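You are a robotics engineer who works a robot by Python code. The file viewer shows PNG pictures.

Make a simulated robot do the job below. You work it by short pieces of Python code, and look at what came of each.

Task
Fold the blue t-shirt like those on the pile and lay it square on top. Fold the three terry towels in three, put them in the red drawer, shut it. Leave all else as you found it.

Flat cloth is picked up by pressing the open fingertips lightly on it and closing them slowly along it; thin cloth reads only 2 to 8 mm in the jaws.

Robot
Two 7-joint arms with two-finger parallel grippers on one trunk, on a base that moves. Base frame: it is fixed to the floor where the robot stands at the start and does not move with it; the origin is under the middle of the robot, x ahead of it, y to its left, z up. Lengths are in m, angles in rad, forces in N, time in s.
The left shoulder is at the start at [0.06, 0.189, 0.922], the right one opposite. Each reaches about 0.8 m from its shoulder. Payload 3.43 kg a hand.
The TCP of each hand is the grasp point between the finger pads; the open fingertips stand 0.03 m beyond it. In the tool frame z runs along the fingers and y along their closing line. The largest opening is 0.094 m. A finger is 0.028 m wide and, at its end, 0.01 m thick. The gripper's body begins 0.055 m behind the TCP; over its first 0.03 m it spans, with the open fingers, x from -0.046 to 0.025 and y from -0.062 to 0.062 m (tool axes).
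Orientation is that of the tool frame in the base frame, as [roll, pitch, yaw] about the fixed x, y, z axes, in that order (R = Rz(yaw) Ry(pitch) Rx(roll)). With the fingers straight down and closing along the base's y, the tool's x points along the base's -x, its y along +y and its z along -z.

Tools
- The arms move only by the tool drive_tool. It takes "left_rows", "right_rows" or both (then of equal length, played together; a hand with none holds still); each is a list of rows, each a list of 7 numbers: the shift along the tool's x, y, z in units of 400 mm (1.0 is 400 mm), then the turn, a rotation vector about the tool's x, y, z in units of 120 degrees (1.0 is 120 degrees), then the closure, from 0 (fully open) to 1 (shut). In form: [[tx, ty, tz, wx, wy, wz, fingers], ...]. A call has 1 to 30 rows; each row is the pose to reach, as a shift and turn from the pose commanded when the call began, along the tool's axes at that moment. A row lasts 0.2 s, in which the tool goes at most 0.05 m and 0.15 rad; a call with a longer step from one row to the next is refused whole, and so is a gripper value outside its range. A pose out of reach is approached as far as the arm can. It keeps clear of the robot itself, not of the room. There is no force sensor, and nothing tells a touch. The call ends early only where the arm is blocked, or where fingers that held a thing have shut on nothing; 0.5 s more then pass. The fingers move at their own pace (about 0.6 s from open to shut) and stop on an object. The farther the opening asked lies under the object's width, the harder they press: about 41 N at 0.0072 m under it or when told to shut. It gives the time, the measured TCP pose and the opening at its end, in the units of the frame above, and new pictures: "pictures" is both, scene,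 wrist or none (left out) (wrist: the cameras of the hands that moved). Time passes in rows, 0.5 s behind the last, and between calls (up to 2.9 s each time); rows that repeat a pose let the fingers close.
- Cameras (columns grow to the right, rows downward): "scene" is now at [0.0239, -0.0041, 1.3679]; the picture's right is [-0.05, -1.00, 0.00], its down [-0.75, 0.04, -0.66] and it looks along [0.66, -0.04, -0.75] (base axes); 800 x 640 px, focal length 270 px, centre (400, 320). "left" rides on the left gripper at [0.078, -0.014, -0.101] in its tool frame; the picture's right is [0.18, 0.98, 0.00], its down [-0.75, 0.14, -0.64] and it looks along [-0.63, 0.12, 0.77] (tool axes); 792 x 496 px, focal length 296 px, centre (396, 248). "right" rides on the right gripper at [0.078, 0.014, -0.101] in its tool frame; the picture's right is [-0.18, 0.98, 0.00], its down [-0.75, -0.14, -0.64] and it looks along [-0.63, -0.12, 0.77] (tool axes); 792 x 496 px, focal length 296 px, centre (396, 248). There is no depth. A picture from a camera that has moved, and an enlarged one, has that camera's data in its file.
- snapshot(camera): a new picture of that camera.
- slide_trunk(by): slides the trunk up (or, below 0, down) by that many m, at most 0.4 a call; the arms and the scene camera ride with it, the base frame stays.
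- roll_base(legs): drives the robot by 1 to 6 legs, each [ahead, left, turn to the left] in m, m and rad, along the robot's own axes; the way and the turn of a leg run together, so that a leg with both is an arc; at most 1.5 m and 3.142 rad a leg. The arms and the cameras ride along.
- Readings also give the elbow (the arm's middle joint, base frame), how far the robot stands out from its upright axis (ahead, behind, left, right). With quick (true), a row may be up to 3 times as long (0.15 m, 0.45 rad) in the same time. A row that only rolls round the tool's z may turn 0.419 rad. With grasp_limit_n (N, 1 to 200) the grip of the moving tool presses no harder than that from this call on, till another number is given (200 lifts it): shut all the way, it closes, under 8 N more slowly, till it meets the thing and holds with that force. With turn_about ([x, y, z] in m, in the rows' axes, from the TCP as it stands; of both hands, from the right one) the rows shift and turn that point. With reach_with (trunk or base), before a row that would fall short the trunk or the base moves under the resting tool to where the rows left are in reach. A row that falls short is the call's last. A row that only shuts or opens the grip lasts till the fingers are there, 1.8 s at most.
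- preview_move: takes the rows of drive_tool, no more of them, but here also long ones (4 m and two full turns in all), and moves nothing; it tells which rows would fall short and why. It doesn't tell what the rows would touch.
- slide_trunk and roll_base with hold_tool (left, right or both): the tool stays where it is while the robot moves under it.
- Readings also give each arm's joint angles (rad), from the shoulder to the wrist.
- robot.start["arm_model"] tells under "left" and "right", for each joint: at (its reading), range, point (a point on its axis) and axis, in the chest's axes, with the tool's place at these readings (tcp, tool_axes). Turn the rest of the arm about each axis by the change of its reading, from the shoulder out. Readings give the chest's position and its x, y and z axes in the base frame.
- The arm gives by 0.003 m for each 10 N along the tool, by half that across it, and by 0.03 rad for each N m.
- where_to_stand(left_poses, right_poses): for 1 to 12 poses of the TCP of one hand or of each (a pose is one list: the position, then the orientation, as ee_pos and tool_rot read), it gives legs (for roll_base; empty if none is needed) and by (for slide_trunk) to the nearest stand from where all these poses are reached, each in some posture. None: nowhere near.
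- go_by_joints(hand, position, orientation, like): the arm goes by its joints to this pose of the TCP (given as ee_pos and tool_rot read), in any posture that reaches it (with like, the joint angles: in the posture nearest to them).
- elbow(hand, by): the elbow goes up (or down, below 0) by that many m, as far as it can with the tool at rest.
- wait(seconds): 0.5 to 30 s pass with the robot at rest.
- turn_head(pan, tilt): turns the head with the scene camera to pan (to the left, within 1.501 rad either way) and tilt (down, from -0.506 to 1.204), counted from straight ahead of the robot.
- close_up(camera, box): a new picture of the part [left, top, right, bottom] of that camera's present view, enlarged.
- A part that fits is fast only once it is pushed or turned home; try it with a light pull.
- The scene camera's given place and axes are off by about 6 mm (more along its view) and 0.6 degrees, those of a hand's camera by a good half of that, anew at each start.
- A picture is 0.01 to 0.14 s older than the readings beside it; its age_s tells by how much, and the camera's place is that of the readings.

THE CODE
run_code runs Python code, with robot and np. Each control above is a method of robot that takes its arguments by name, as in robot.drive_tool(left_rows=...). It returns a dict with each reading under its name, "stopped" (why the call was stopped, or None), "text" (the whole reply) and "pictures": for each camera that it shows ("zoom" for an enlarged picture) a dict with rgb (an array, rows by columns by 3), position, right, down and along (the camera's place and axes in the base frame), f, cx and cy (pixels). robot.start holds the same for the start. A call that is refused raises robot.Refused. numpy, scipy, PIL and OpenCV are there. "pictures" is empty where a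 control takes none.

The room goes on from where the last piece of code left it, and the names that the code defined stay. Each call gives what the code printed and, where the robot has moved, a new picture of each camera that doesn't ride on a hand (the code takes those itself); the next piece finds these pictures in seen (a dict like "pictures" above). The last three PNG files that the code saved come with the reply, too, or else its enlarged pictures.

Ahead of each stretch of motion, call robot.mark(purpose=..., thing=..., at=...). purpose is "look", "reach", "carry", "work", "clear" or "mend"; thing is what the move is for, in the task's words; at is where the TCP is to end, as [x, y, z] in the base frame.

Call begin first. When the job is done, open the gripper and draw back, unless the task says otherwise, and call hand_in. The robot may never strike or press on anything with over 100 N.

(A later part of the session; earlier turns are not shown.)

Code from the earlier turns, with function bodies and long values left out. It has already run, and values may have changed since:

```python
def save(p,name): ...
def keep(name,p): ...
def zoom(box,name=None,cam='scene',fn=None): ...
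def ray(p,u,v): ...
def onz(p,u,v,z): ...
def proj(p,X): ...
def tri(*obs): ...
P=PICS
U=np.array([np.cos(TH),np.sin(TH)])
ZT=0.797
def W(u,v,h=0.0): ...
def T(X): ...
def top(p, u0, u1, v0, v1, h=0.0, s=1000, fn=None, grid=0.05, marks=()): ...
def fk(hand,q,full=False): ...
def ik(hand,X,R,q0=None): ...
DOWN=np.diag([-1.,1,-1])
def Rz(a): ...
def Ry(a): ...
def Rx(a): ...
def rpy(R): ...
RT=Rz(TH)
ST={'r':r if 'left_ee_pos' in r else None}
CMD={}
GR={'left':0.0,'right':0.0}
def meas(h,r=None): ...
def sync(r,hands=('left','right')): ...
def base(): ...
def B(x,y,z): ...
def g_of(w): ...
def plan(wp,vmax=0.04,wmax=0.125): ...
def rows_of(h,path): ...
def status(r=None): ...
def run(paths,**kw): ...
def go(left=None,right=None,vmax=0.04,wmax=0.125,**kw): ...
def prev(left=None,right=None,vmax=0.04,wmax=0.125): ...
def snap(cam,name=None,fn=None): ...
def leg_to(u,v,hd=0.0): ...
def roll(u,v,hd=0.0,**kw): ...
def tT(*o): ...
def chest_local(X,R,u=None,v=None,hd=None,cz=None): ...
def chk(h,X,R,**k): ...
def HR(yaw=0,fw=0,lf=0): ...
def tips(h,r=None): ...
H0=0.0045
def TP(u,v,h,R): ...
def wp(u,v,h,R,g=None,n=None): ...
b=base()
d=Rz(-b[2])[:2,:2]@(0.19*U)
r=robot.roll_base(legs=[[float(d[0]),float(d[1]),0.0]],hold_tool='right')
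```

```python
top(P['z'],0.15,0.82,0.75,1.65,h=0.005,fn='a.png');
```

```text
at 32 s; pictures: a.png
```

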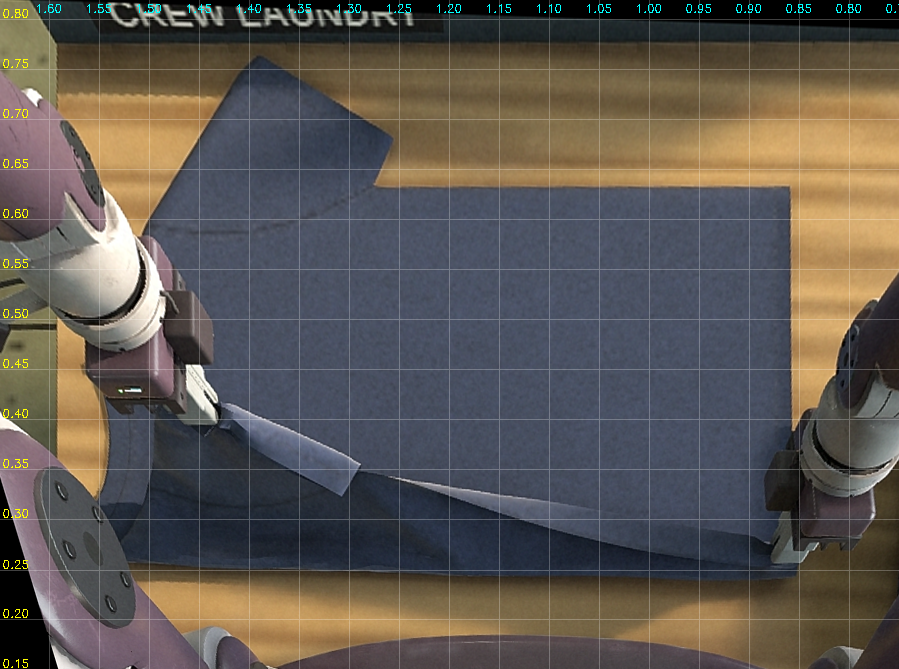

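```python
GR['left']=GR['right']=1.0
L=[wp(0.385,1.385,0.085,HR(-90,-12),None,3),wp(0.418,1.385,0.022,HR(-90,-28),None,4)]
R=[wp(0.285,0.883,0.045,HR(90,-25),None,3),wp(0.308,0.883,0.016,HR(90,-40),None,4)]
prev(L,R)
robot.mark(purpose='work',thing='blue t-shirt, fold near side in',at=list(L[-1][0]))
go(L,R)
snap('left','l4','a.png');snap('right','r4','b.png');zoom([230,260,530,500],'z');top(P['z'],0.15,0.82,0.75,1.65,h=0.005,fn='c.png');
```

```text
7 rows; left hand would fall short: row 7 (row 7: joint 6 at its end (1 is at the shoulder); short by 0.015 m and 0.052 rad; no clear posture reaches the last pose from here; it does with the base 0.1 m ahead and 0.0 to the left; it does with the tool turned by [0.227, -0.052, -0.122] rad about the base axes; with reach_with the robot looks for a place from which the rows are in reach)
right hand would fall short: row 7 (row 7: joint 6 at its end (1 is at the shoulder); short by 0.007 m and 0.035 rad; no clear posture reaches the last pose from here; it does with the base 0.1 m ahead and 0.0 to the left; it does with the tool turned by [-0.052, -0.262, 0.0] rad about the base axes; with reach_with the robot looks for a place from which the rows are in reach)
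left T [0.4252 1.3858 0.0674] err [-6.5  2.3 14.4] rot err 0.059 w 0.003 q [0.197, 1.15, 0.031, 1.426, -0.086, 0.958, -1.674]
right T [0.3234 0.8833 0.0501] err [-3.7  1.2  6.6] rot err 0.049 w 0.0027 q [0.079, 1.124, 0.131, 1.585, -0.084, 0.948, -1.613]
t 34.4 base T [-0.0249  1.1203] hd -0.035 chest z 1.1743 stop None
at 35 s; pictures: scene, a.png, b.png, c.png
```

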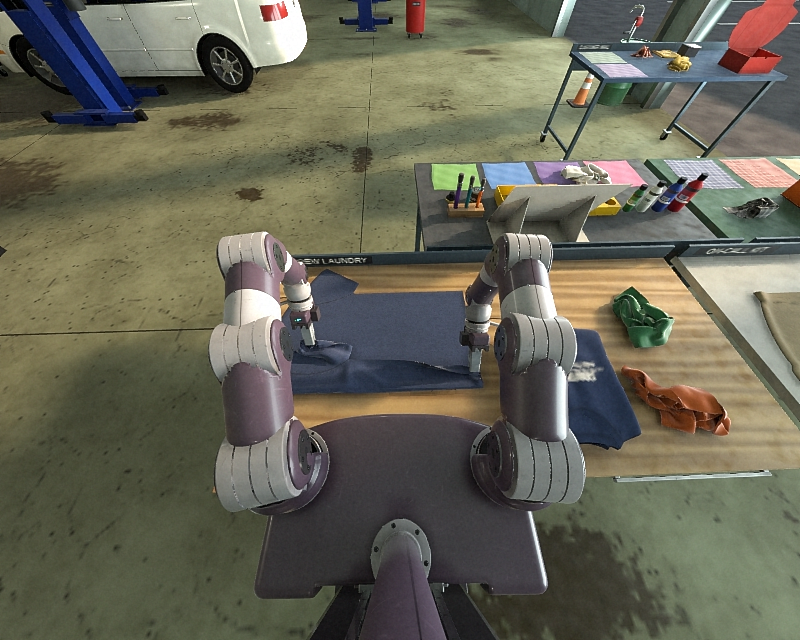

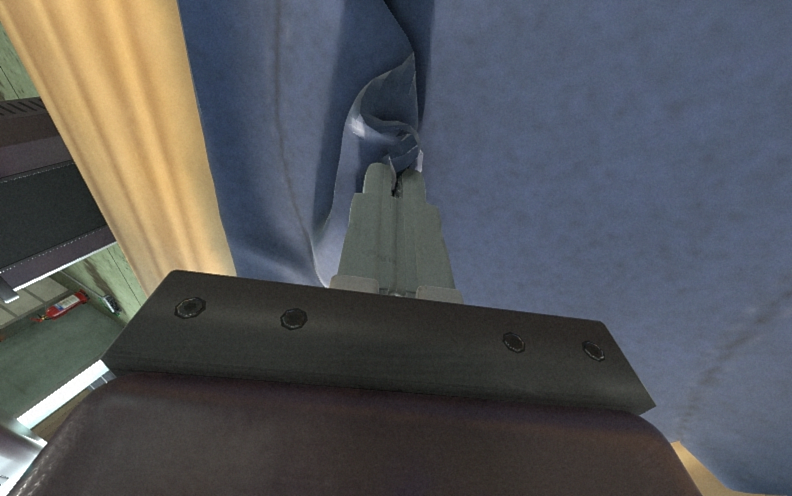

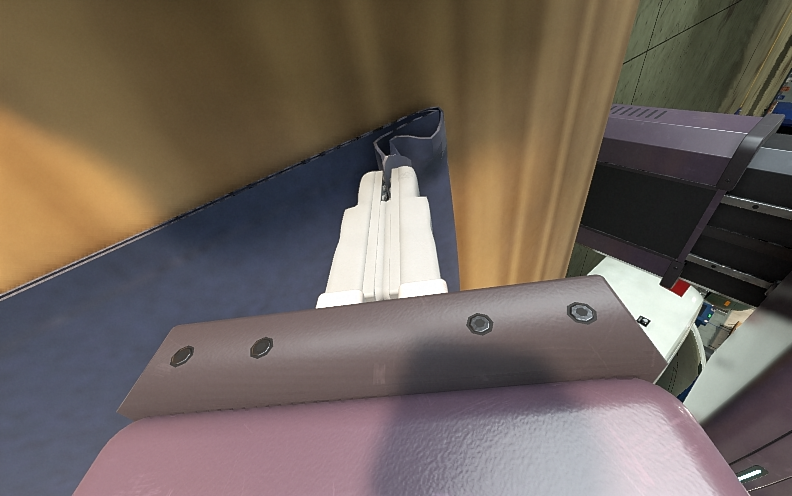

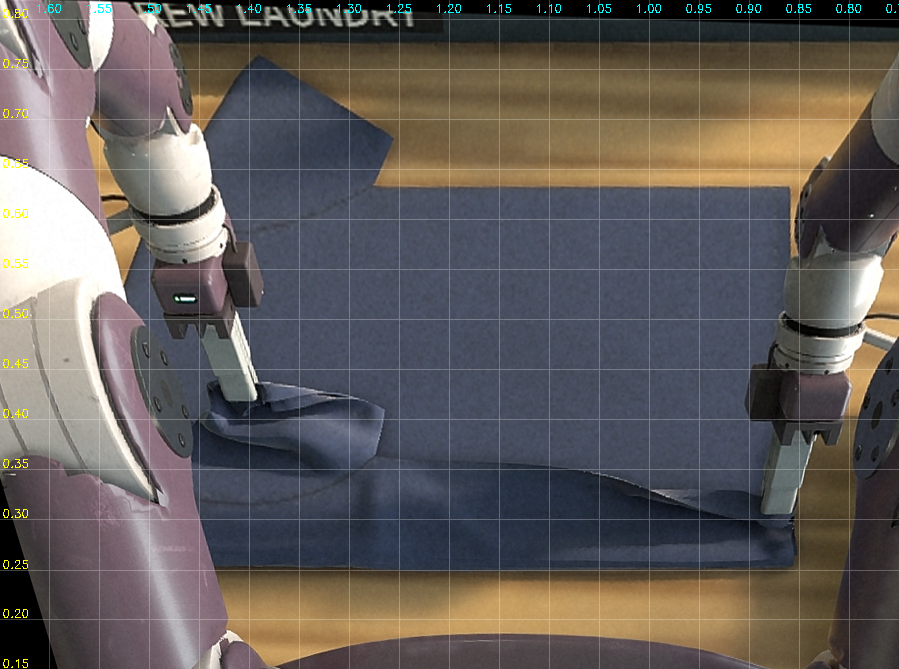

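```python
def prev(left=None,right=None,vmax=0.04,wmax=0.125):
    wp_={h:w for h,w in (('left',left),('right',right)) if w}
    paths=plan(wp_,vmax,wmax); n=len(next(iter(paths.values())))
    idx=np.unique(np.round(np.linspace(0,n-1,min(n,30))).astype(int))
    r=robot.preview_move(**{h+'_rows':rows_of(h,[p[i] for i in idx]) for h,p in paths.items()})
    ok='short' not in r['text']
    if not ok: print(n,'rows;',r['text'])
    return ok
def do(left=None,right=None,vmax=0.04,wmax=0.125,**kw):
    assert prev(left,right,vmax,wmax),'not in reach'
    return go(left,right,vmax,wmax,**kw)
g=g_of(0.03)
L=[wp(0.437,1.385,0.024,HR(-90,-17),1.0,2),wp(0.445,1.385,0.022,HR(-90,-15),g,2),wp(0.50,1.385,0.022,HR(-90,-3),g,3),wp(0.53,1.385,0.06,HR(-90,0),g,2)]
R=[wp(0.309,0.883,0.021,HR(90,-35),1.0,2),wp(0.318,0.883,0.021,HR(90,-28),g,2),wp(0.375,0.883,0.016,HR(90,-8),g,3),wp(0.41,0.883,0.06,HR(90,0),g,2)]
robot.mark(purpose='clear',thing='blue t-shirt, near side',at=list(L[-1][0]))
do(L,R)
snap('left','l4','a.png');snap('right','r4','b.png');zoom([230,260,530,500],'z');top(P['z'],0.15,0.82,0.75,1.65,h=0.005,fn='c.png');
```

```text
left T [0.5204 1.385  0.1146] err [-9.3  2.2 20.1] rot err 0.058 w 0.03 q [0.199, 0.976, 0.047, 1.496, 0.021, 0.565, -1.752]
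right T [0.4042 0.883  0.1044] err [-5.6  1.3  9.9] rot err 0.039 w 0.0296 q [0.096, 0.731, 0.223, 1.89, 0.026, 0.257, -1.726]
t 37.1 base T [-0.0249  1.1203] hd -0.035 chest z 1.1743 stop None
at 37 s; pictures: scene, a.png, b.png, c.png
```

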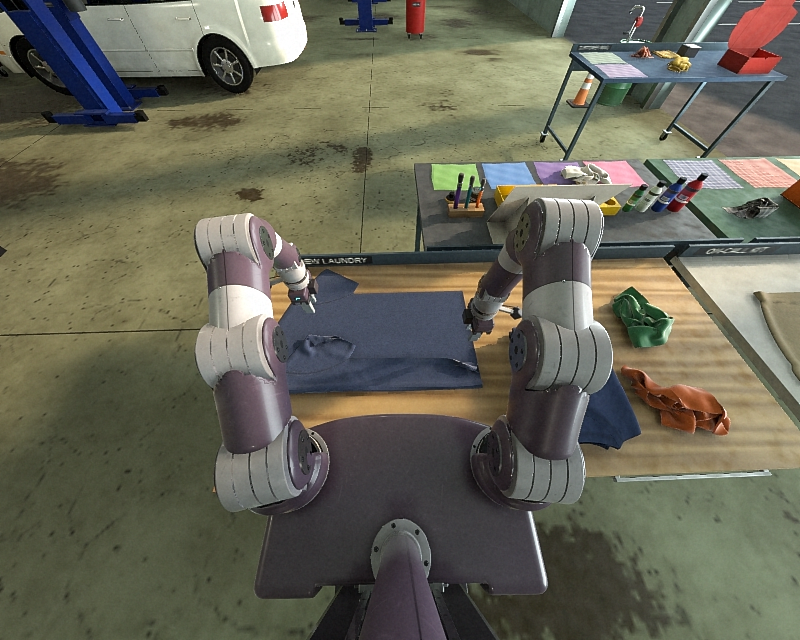

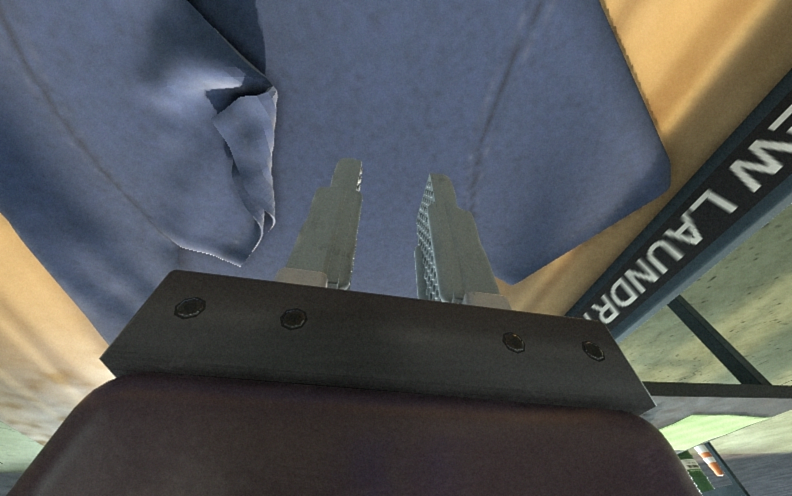

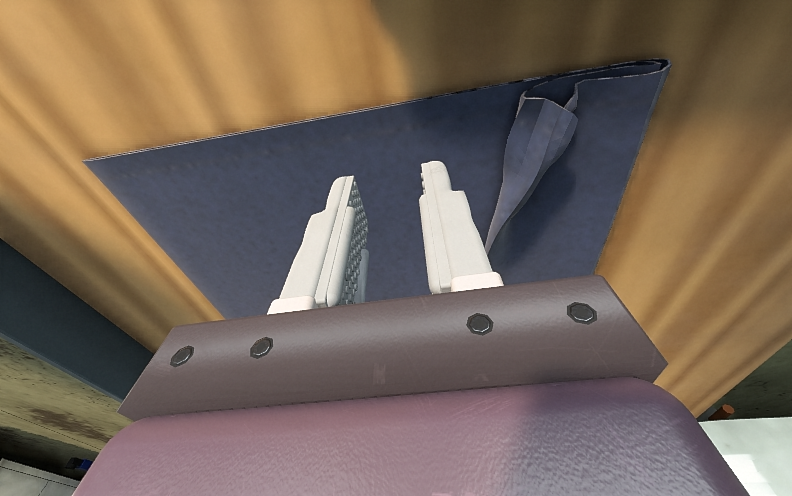

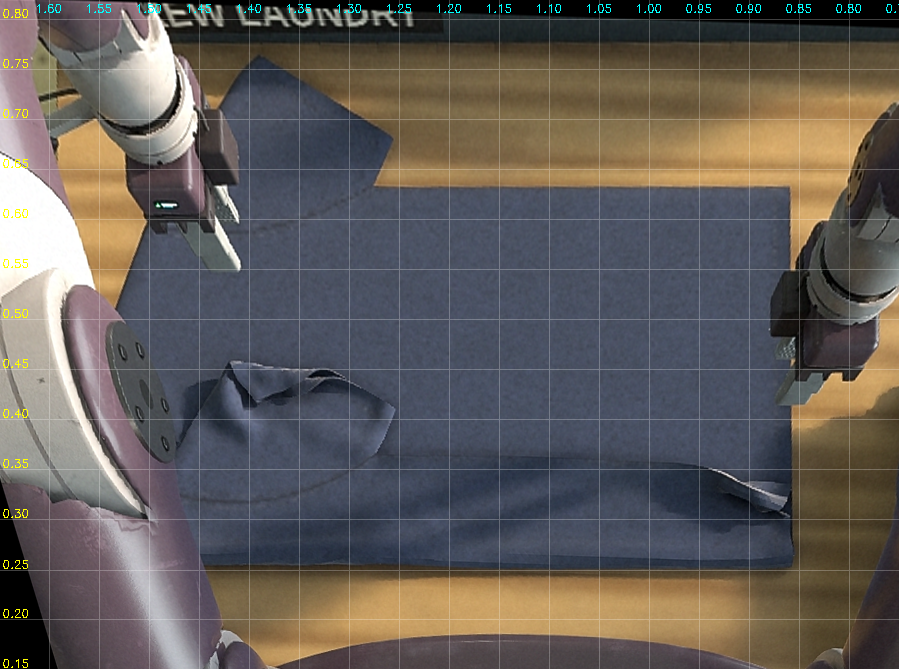

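```python
sync(ST['r'])
def run(paths,**kw):
    n=len(next(iter(paths.values()))); i=0
    while i<n:
        m=n-i if n-i<=30 else int(np.ceil((n-i)/np.ceil((n-i)/30)))
        args={h+'_rows':rows_of(h,p[i:i+m]) for h,p in paths.items()}
        r=robot.drive_tool(**args,**kw); ST['r']=r
        for h,p in paths.items(): CMD[h]=p[i+m-1][:2]; GR[h]=float(p[i+m-1][2])
        if r['stopped'] or 'short' in r['text']:
            print('STOPPED/SHORT',r['text']); status(); sync(r,list(paths)); return r
        i+=m
    status(); return r
g=g_of(0.004)
L=[wp(0.40,1.387,0.06,HR(-90,0),g,4),wp(0.37,1.387,0.012,HR(-90,0),g,3),wp(0.42,1.387,0.009,HR(-90,0),g,3),wp(0.50,1.387,0.009,HR(-90,0),g,4),wp(0.56,1.387,0.06,HR(-90,5),g,3)]
R=[wp(0.30,0.880,0.06,HR(90,0),g,4),wp(0.277,0.880,0.011,HR(90,0),g,3),wp(0.31,0.880,0.008,HR(90,0),g,3),wp(0.375,0.880,0.008,HR(90,0),g,4),wp(0.45,0.880,0.06,HR(90,0),g,3)]
robot.mark(purpose='mend',thing='blue t-shirt, curled sleeve tip and hem corner',at=list(L[-1][0]))
do(L,R)
snap('left','l4','a.png');snap('right','r4','b.png');zoom([230,260,530,500],'z');top(P['z'],0.15,0.82,0.75,1.65,h=0.005,fn='c.png');
```

```text
left T [0.5574 1.3876 0.0942] err [ 0.2  0.5 -0.2] rot err 0.005 w 0.0038 q [0.192, 1.114, 0.014, 1.314, 0.017, 0.614, -1.742]
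right T [0.4504 0.88   0.0947] err [ 0.4 -0.1  0.2] rot err 0.004 w 0.0034 q [0.087, 0.845, 0.213, 1.646, 0.0, 0.433, -1.691]
t 41.0 base T [-0.0249  1.1203] hd -0.035 chest z 1.1747 stop None
at 41 s; pictures: scene, a.png, b.png, c.png
```

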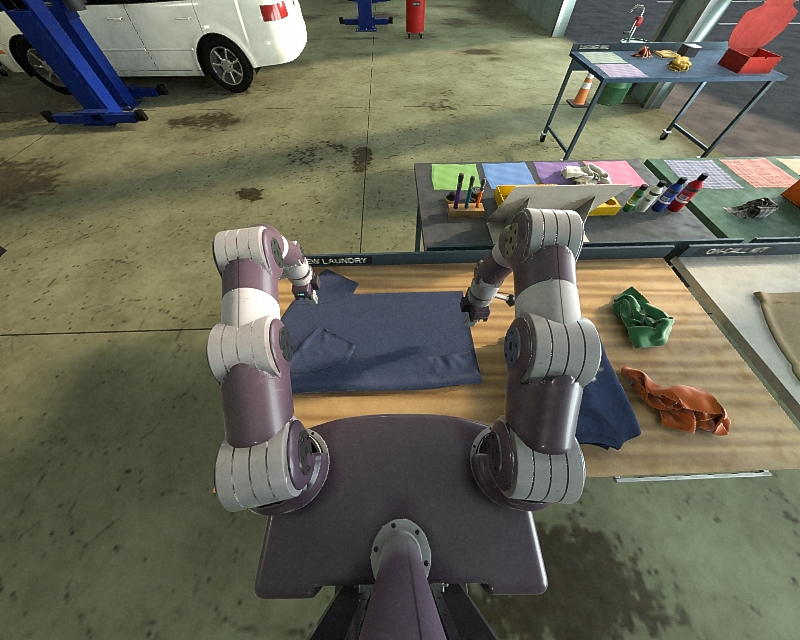

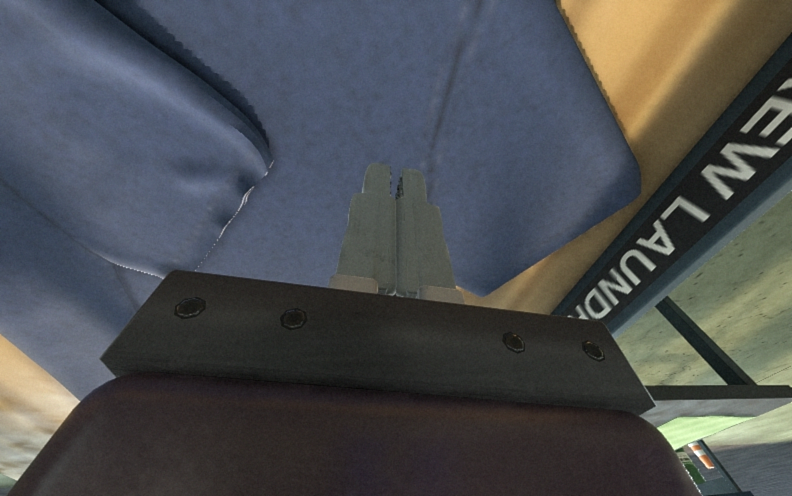

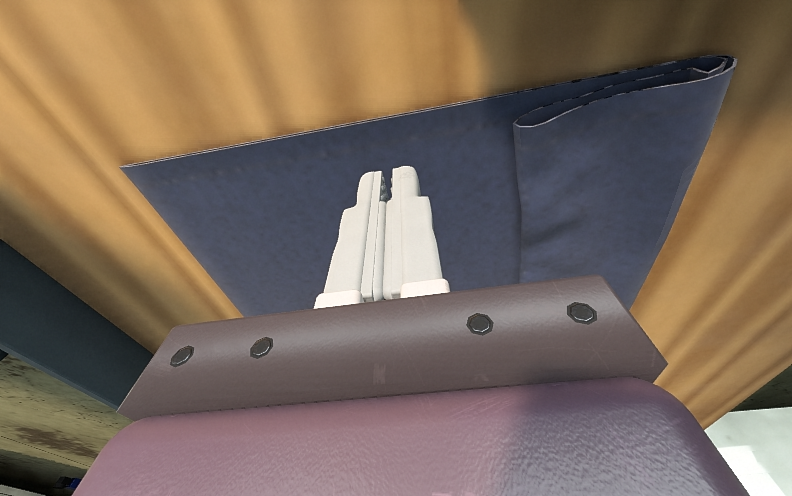

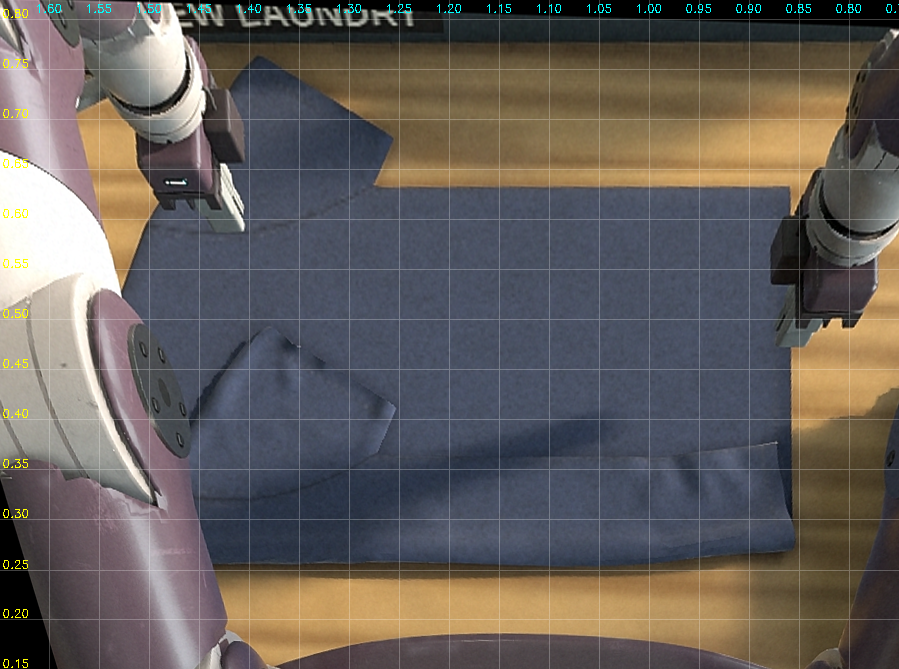

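```python
robot.mark(purpose='reach',thing='blue t-shirt, far sleeve and hem corner',at=list(TP(0.742,1.376,0.02,HR(0,30))))
b=base(); d=Rz(-b[2])[:2,:2]@(0.05*U)
r=robot.roll_base(legs=[[float(d[0]),float(d[1]),0.0]]); sync(r); status()
L=[wp(0.72,1.378,0.055,HR(0,30),g_of(0.04)),wp(0.741,1.376,0.02,HR(0,30),None,3)]
R=[wp(0.595,0.880,0.045,HR(90,0),g_of(0.034)),wp(0.603,0.880,0.014,HR(90,0),None,3)]
do(L,R)
snap('left','l4','a.png');snap('right','r4','b.png');zoom([230,260,530,500],'z',fn='c.png');
```

```text
left T [0.6071 1.3881 0.0938] err [0. 0. 0.] rot err 0.000 w 0.0038 q [0.192, 1.112, 0.016, 1.318, 0.017, 0.611, -1.744]
right T [0.5001 0.8806 0.0946] err [0. 0. 0.] rot err 0.000 w 0.0034 q [0.086, 0.843, 0.213, 1.649, 0.002, 0.429, -1.691]
t 42.5 base T [0.0292 1.1229] hd -0.03 chest z 1.1747 stop None
left T [0.7264 1.3763 0.0508] err [0.5 0.2 0.3] rot err 0.002 w 0.0395 q [0.161, 1.421, -0.056, 1.007, 0.26, 0.253, -0.363]
right T [0.6039 0.8798 0.0481] err [ 0.8 -0.4 -0.4] rot err 0.004 w 0.035 q [0.063, 1.278, 0.042, 1.072, -0.002, 0.75, -1.669]
t 46.2 base T [0.0291 1.1229] hd -0.03 chest z 1.1747 stop None
at 46 s; pictures: scene, a.png, b.png, c.png
```

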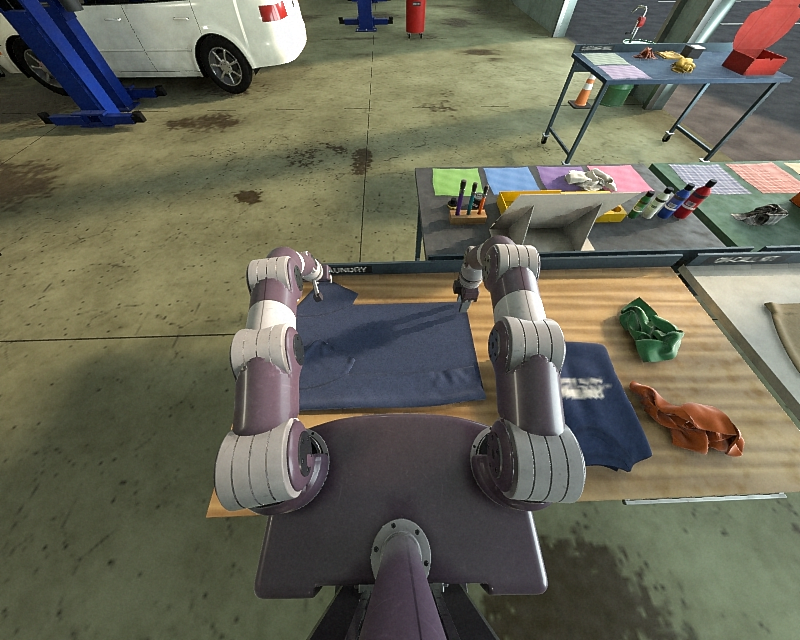

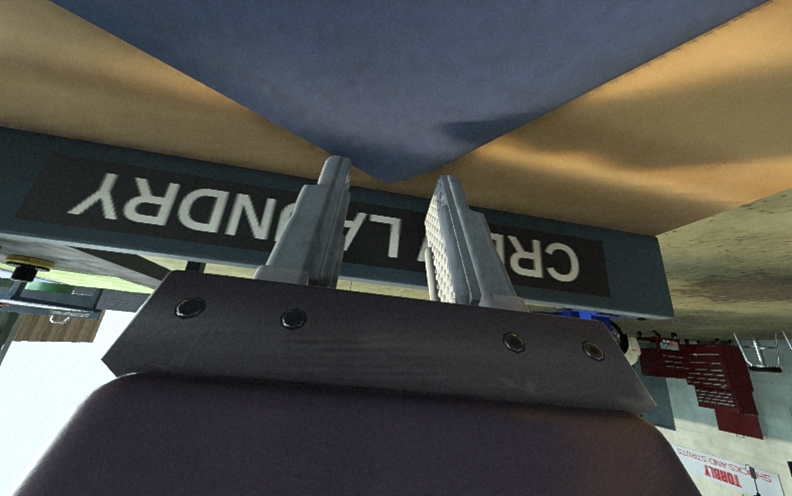

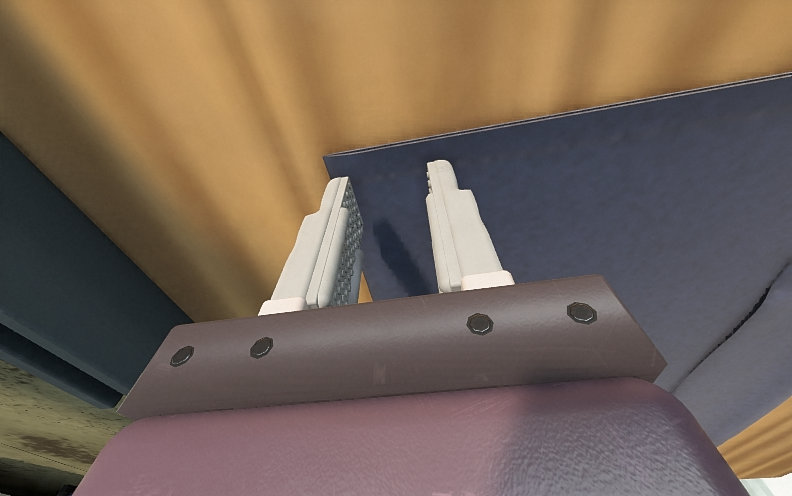

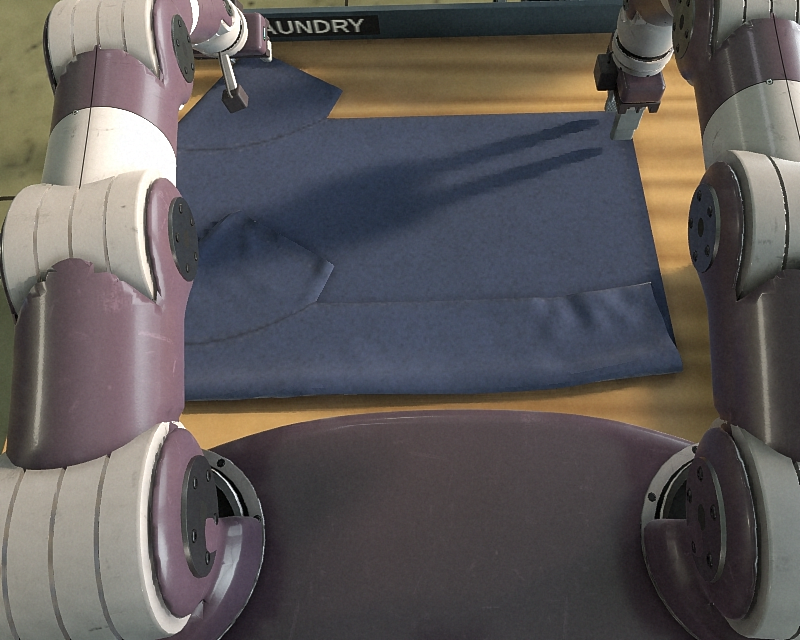

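```python
for pt in [(385,182),(300,135),(470,152),(200,80),(600,83)]: print(pt,T(onz(P['l4'],*pt,ZT+0.006)))
for pt in [(323,156),(370,295),(790,74)]: print(pt,T(onz(P['r4'],*pt,ZT+0.006)))
```

```text
(385, 182) [0.7555 1.3702 0.006 ]
(300, 135) [0.728  1.3263 0.006 ]
(470, 152) [0.718 1.406 0.006]
(200, 80) [0.7063 1.2913 0.006 ]
(600, 83) [0.6729 1.4338 0.006 ]
(323, 156) [0.6365 0.8531 0.006 ]
(370, 295) [0.6382 0.9585 0.006 ]
(790, 74) [0.4307 0.8552 0.006 ]
at 46 s; pictures: none, as the robot has not moved
```

```python
robot.mark(purpose='work',thing='blue t-shirt, pinch far side',at=list(TP(0.734,1.368,0.004,HR(0,30))))
L=[wp(0.734,1.368,0.013,HR(0,30),None,1),wp(0.734,1.368,0.003,HR(0,30),None,2)]
R=[wp(0.606,0.877,0.008,HR(90,0),None,1),wp(0.606,0.877,-0.0025,HR(90,0),None,2)]
do(L,R)
snap('left','l4','a.png');snap('right','r4','b.png');
```

```text
left T [0.7192 1.3674 0.0349] err [ 0.1 -0.7  1.4] rot err 0.003 w 0.0395 q [0.147, 1.433, -0.033, 1.018, 0.281, 0.206, -0.374]
right T [0.606  0.8766 0.0343] err [-0.1 -0.4  2.3] rot err 0.002 w 0.0323 q [0.068, 1.328, 0.037, 1.025, -0.002, 0.749, -1.674]
t 47.2 base T [0.0291 1.1229] hd -0.03 chest z 1.1751 stop None
at 47 s; pictures: scene, a.png, b.png
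```

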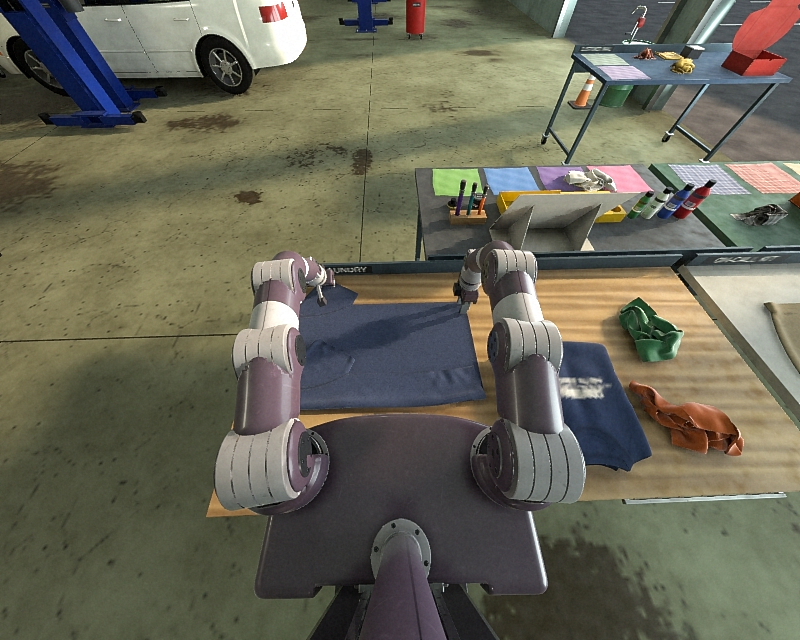

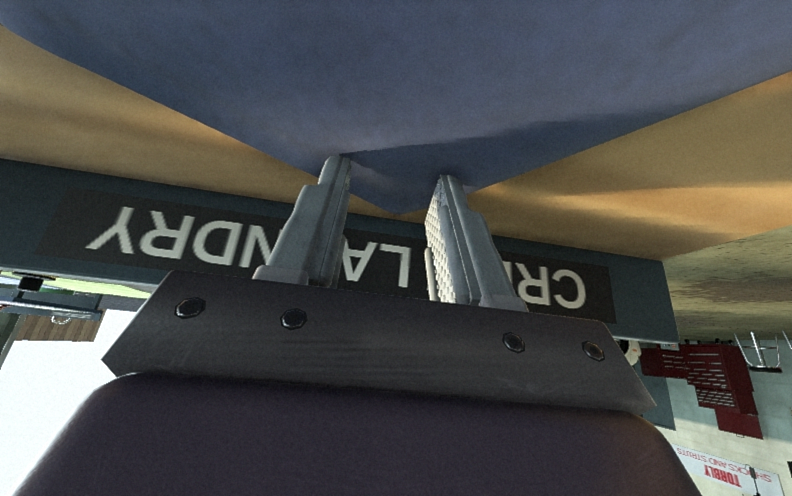

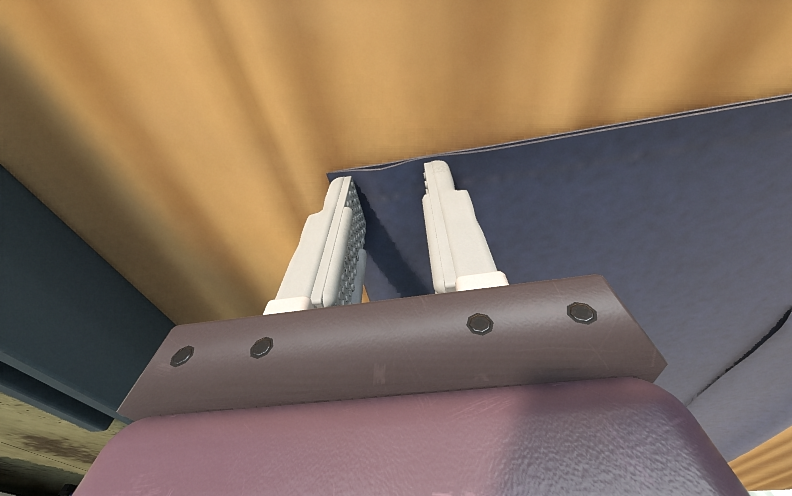

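```python
do([wp(0.734,1.368,0.002,HR(0,30),1.0,7),(None,None,1.0,1)],[wp(0.591,0.877,-0.0025,HR(90,0),1.0,7),(None,None,1.0,1)])
assert ST['r']['left_width']>0.0015 and ST['r']['right_width']>0.0015
robot.mark(purpose='work',thing='blue t-shirt, fold far side in',at=list(TP(0.35,1.372,0.03,HR(0,30))))
L=[wp(0.705,1.37,0.06,HR(0,27),None,3),wp(0.62,1.372,0.145,HR(0,22),None,4),wp(0.50,1.375,0.165,HR(0,25),None,4),wp(0.40,1.375,0.10,HR(0,30),None,4),wp(0.35,1.375,0.03,HR(0,30),None,3)]
R=[wp(0.585,0.877,0.022,HR(90,3),None,3),wp(0.555,0.877,0.05,HR(90,10),None,4),wp(0.522,0.877,0.058,HR(90,20),None,4),wp(0.49,0.877,0.042,HR(90,32),None,4),wp(0.475,0.877,0.018,HR(90,40),None,3)]
do(L,R)
snap('left','l4','a.png');snap('right','r4','b.png');zoom([230,260,530,500],'z');top(P['z'],0.15,0.82,0.75,1.65,h=0.008,fn='c.png');
```

```text
left T [0.7196 1.3678 0.0347] err [ 0.6 -0.4  2.2] rot err 0.002 w 0.0027 q [0.147, 1.438, -0.038, 1.009, 0.272, 0.215, -0.365]
right T [0.593  0.8772 0.0345] err [ 2.  -0.3  2.5] rot err 0.007 w 0.0042 q [0.072, 1.267, 0.077, 1.11, 0.002, 0.679, -1.679]
t 49.5 base T [0.0291 1.1229] hd -0.03 chest z 1.175 stop None
18 rows; left hand would fall short: row 17, 18 (row 17: joint 2, 7 at its end (1 is at the shoulder); short by 0.011 m and 0.017 rad; another posture of the arm reaches the last pose; with reach_with the robot looks for a place from which the rows are in reach)
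right hand would fall short: row 14, 15, 16, 17, 18 (row 14: joint 3 at its end (1 is at the shoulder); short by 0.007 m and 0.035 rad; another posture of the arm reaches the last pose; with reach_with the robot looks for a place from which the rows are in reach)
Traceback (most recent call last):
  File "code29", line 6, in <module>
    do(L,R)
    ~~^^^^^
  File "code24", line 10, in do
    assert prev(left,right,vmax,wmax),'not in reach'
           ~~~~^^^^^^^^^^^^^^^^^^^^^^
AssertionError: not in reach
at 50 s; pictures: scene
```

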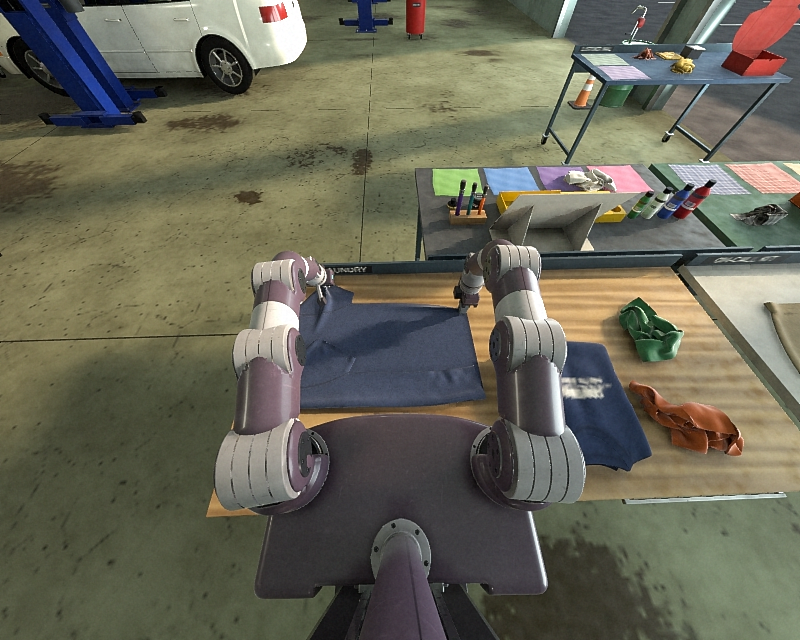

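```python
def HP(h,u,v,yaw,tilt):
    """fingers lean outward by tilt (deg) in the arm's own vertical plane"""
    sh=B(0.06,0.189 if h=='left' else -0.189,0)[:2]; d=W(u,v)[:2]-sh; a=np.arctan2(d[1],d[0])
    return Rz(a)@Ry(-np.radians(tilt))@Rz(-a)@RT@Rz(np.radians(yaw))@DOWN
def wl(u,v,h,yaw,tilt,g=None,n=None): return wp(u,v,h,HP('left',u,v,yaw,tilt),g,n)
def wr(u,v,h,yaw,tilt,g=None,n=None): return wp(u,v,h,HP('right',u,v,yaw,tilt),g,n)
L=[wl(0.705,1.37,0.06,0,27,None,3),wl(0.62,1.372,0.145,0,22,None,4),wl(0.50,1.375,0.165,0,25,None,4),wl(0.40,1.375,0.10,0,30,None,4),wl(0.35,1.375,0.03,0,30,None,3)]
R=[wr(0.585,0.877,0.022,90,3,None,3),wr(0.555,0.877,0.05,90,10,None,4),wr(0.522,0.877,0.058,90,20,None,4),wr(0.49,0.877,0.042,90,32,None,4),wr(0.475,0.877,0.018,90,40,None,3)]
print(prev(L,R))
```

```text
True
at 50 s; pictures: scene
```

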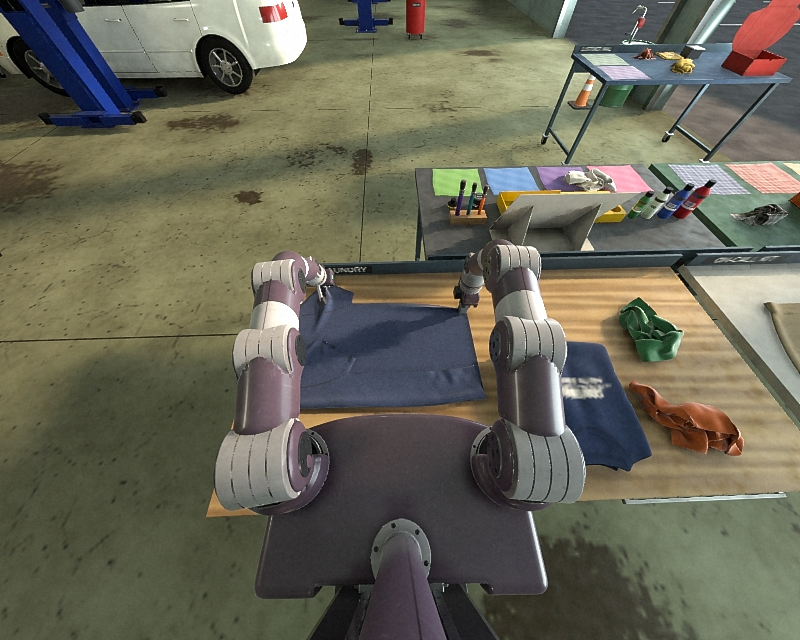

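```python
robot.mark(purpose='work',thing='blue t-shirt, fold far side in',at=list(L[-1][0]))
go(L,R)
snap('left','l4','a.png');snap('right','r4','b.png');zoom([230,260,530,500],'z');top(P['z'],0.15,0.82,0.75,1.65,h=0.008,fn='c.png');
```

```text
left T [0.335  1.3712 0.0609] err [-0.5  0.   0.4] rot err 0.004 w 0.0027 q [0.293, 0.705, 0.716, 2.297, -0.005, -1.098, -0.26]
right T [0.4552 0.8797 0.0452] err [-0.7  0.2 -0.3] rot err 0.005 w 0.0038 q [0.099, 0.74, 0.726, 1.888, 0.005, -0.92, -1.707]
t 53.9 base T [0.0291 1.1229] hd -0.03 chest z 1.1715 stop None
at 54 s; pictures: scene, a.png, b.png, c.png
```

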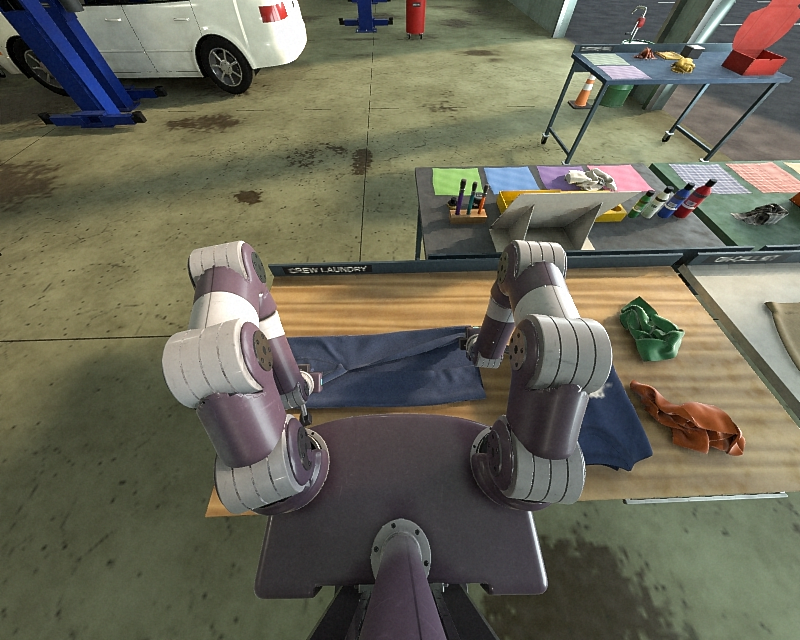

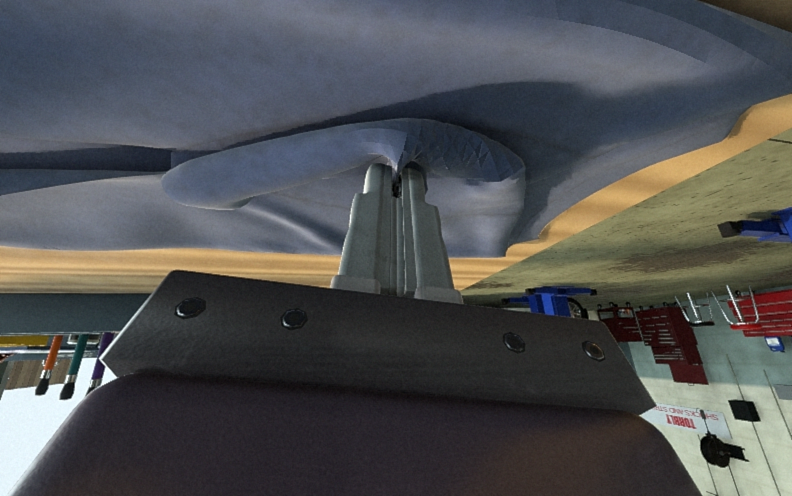

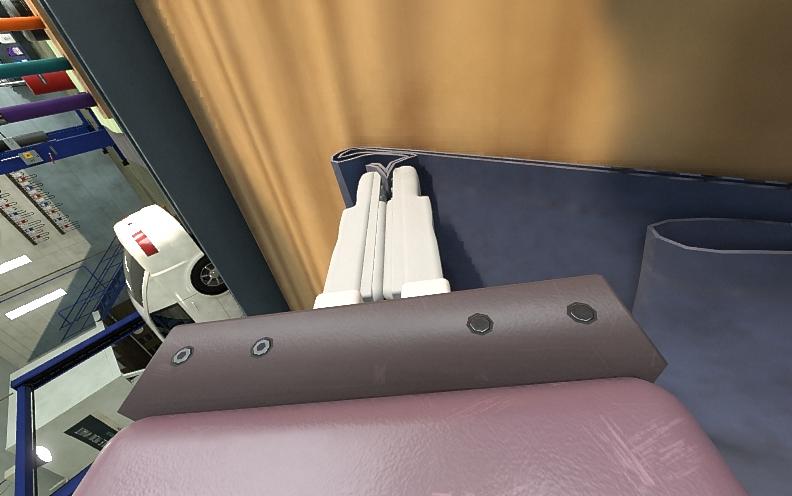

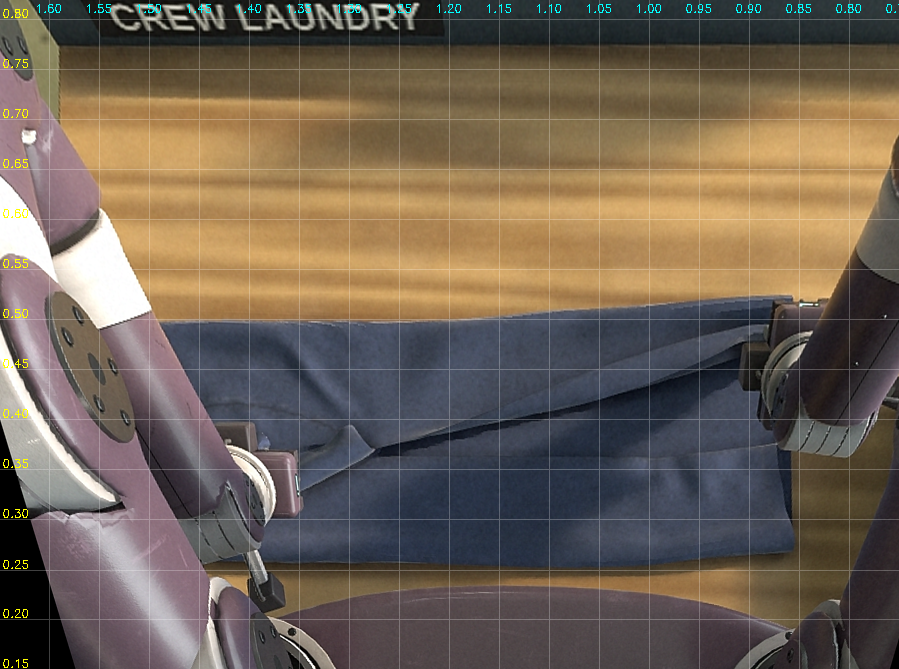

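```python
L=[wl(0.40,1.372,0.095,0,30,None,3),wl(0.49,1.368,0.135,0,28,None,3),wl(0.565,1.366,0.115,0,25,None,3),wl(0.50,1.368,0.125,0,28,None,3),wl(0.435,1.372,0.085,0,30,None,3),wl(0.398,1.373,0.028,0,32,None,3)]
R=[wr(0.478,0.878,0.024,90,40,None,3),wr(0.487,0.878,0.034,90,40,None,3),wr(0.497,0.878,0.04,90,40,None,3),wr(0.49,0.878,0.036,90,40,None,3),wr(0.483,0.877,0.028,90,40,None,3),wr(0.479,0.877,0.018,90,40,None,3)]
robot.mark(purpose='mend',thing='blue t-shirt, far fold line',at=list(L[-1][0]))
do(L,R)
snap('left','l4','a.png');snap('right','r4','b.png');zoom([230,260,530,500],'z');top(P['z'],0.15,0.82,0.75,1.65,h=0.008,fn='c.png');
```

```text
left T [0.3817 1.3694 0.0579] err [-0.8 -0.2 -0. ] rot err 0.005 w 0.0027 q [0.248, 0.674, 0.705, 2.169, -0.009, -0.965, -0.208]
right T [0.46   0.88   0.0454] err [ 0.1  0.3 -0.1] rot err 0.001 w 0.0038 q [0.096, 0.74, 0.721, 1.876, 0.009, -0.895, -1.705]
t 58.3 base T [0.0291 1.1229] hd -0.03 chest z 1.1716 stop None
at 58 s; pictures: scene, a.png, b.png, c.png
```

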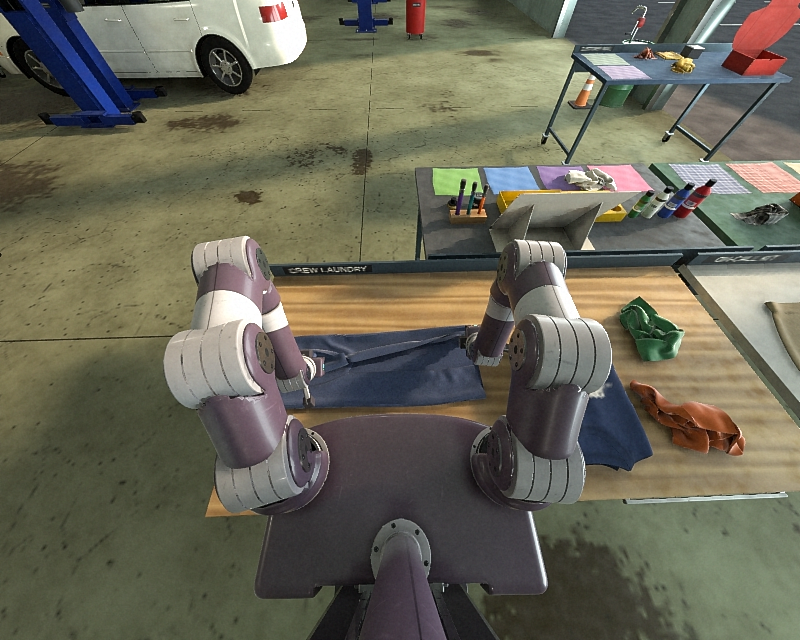

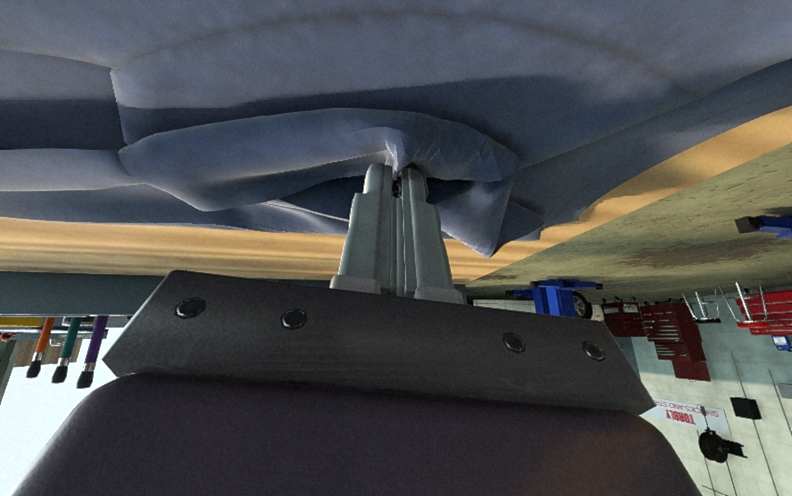

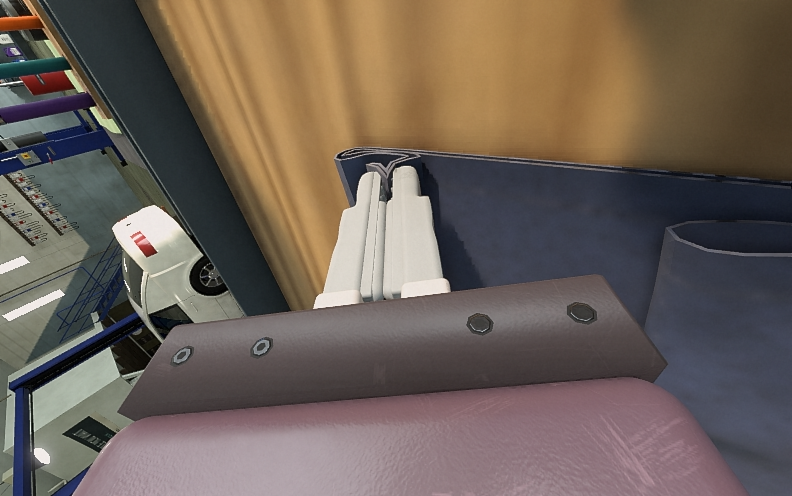

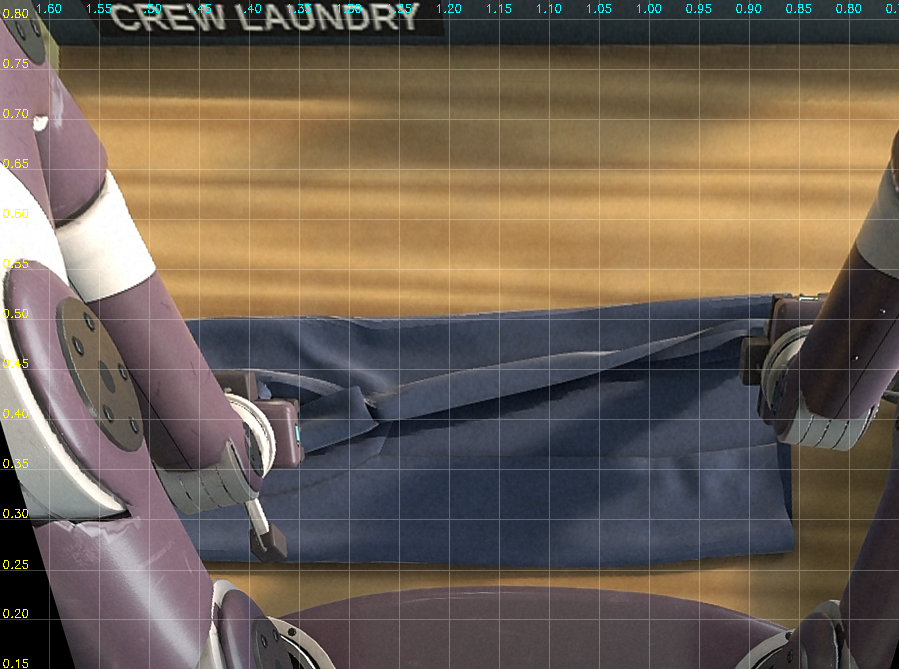

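```python
L=[wl(0.43,1.372,0.11,0,30,None,3),wl(0.53,1.368,0.165,0,28,None,3),wl(0.63,1.368,0.14,0,26,None,3),wl(0.70,1.368,0.06,0,28,None,3)]
R=[wr(0.49,0.878,0.035,90,34,None,3),wr(0.52,0.878,0.052,90,24,None,3),wr(0.555,0.878,0.05,90,14,None,3),wr(0.578,0.878,0.028,90,8,None,3)]
robot.mark(purpose='mend',thing='blue t-shirt, far fold line',at=list(L[-1][0]))
do(L,R)
zoom([230,260,530,500],'z');top(P['z'],0.15,0.82,0.75,1.65,h=0.008,fn='c.png');snap('left','l4','a.png');
```

```text
left T [0.6864 1.3666 0.0903] err [ 0.4 -0.2 -0.7] rot err 0.002 w 0.0027 q [0.131, 1.131, 0.105, 1.244, -0.012, 0.171, -0.084]
right T [0.5738 0.8783 0.0622] err [-0.1 -0.1 -0. ] rot err 0.005 w 0.0038 q [0.072, 0.997, 0.264, 1.335, -0.009, 0.403, -1.67]
t 62.0 base T [0.0291 1.1229] hd -0.03 chest z 1.1749 stop None
at 62 s; pictures: scene, c.png, a.png
```

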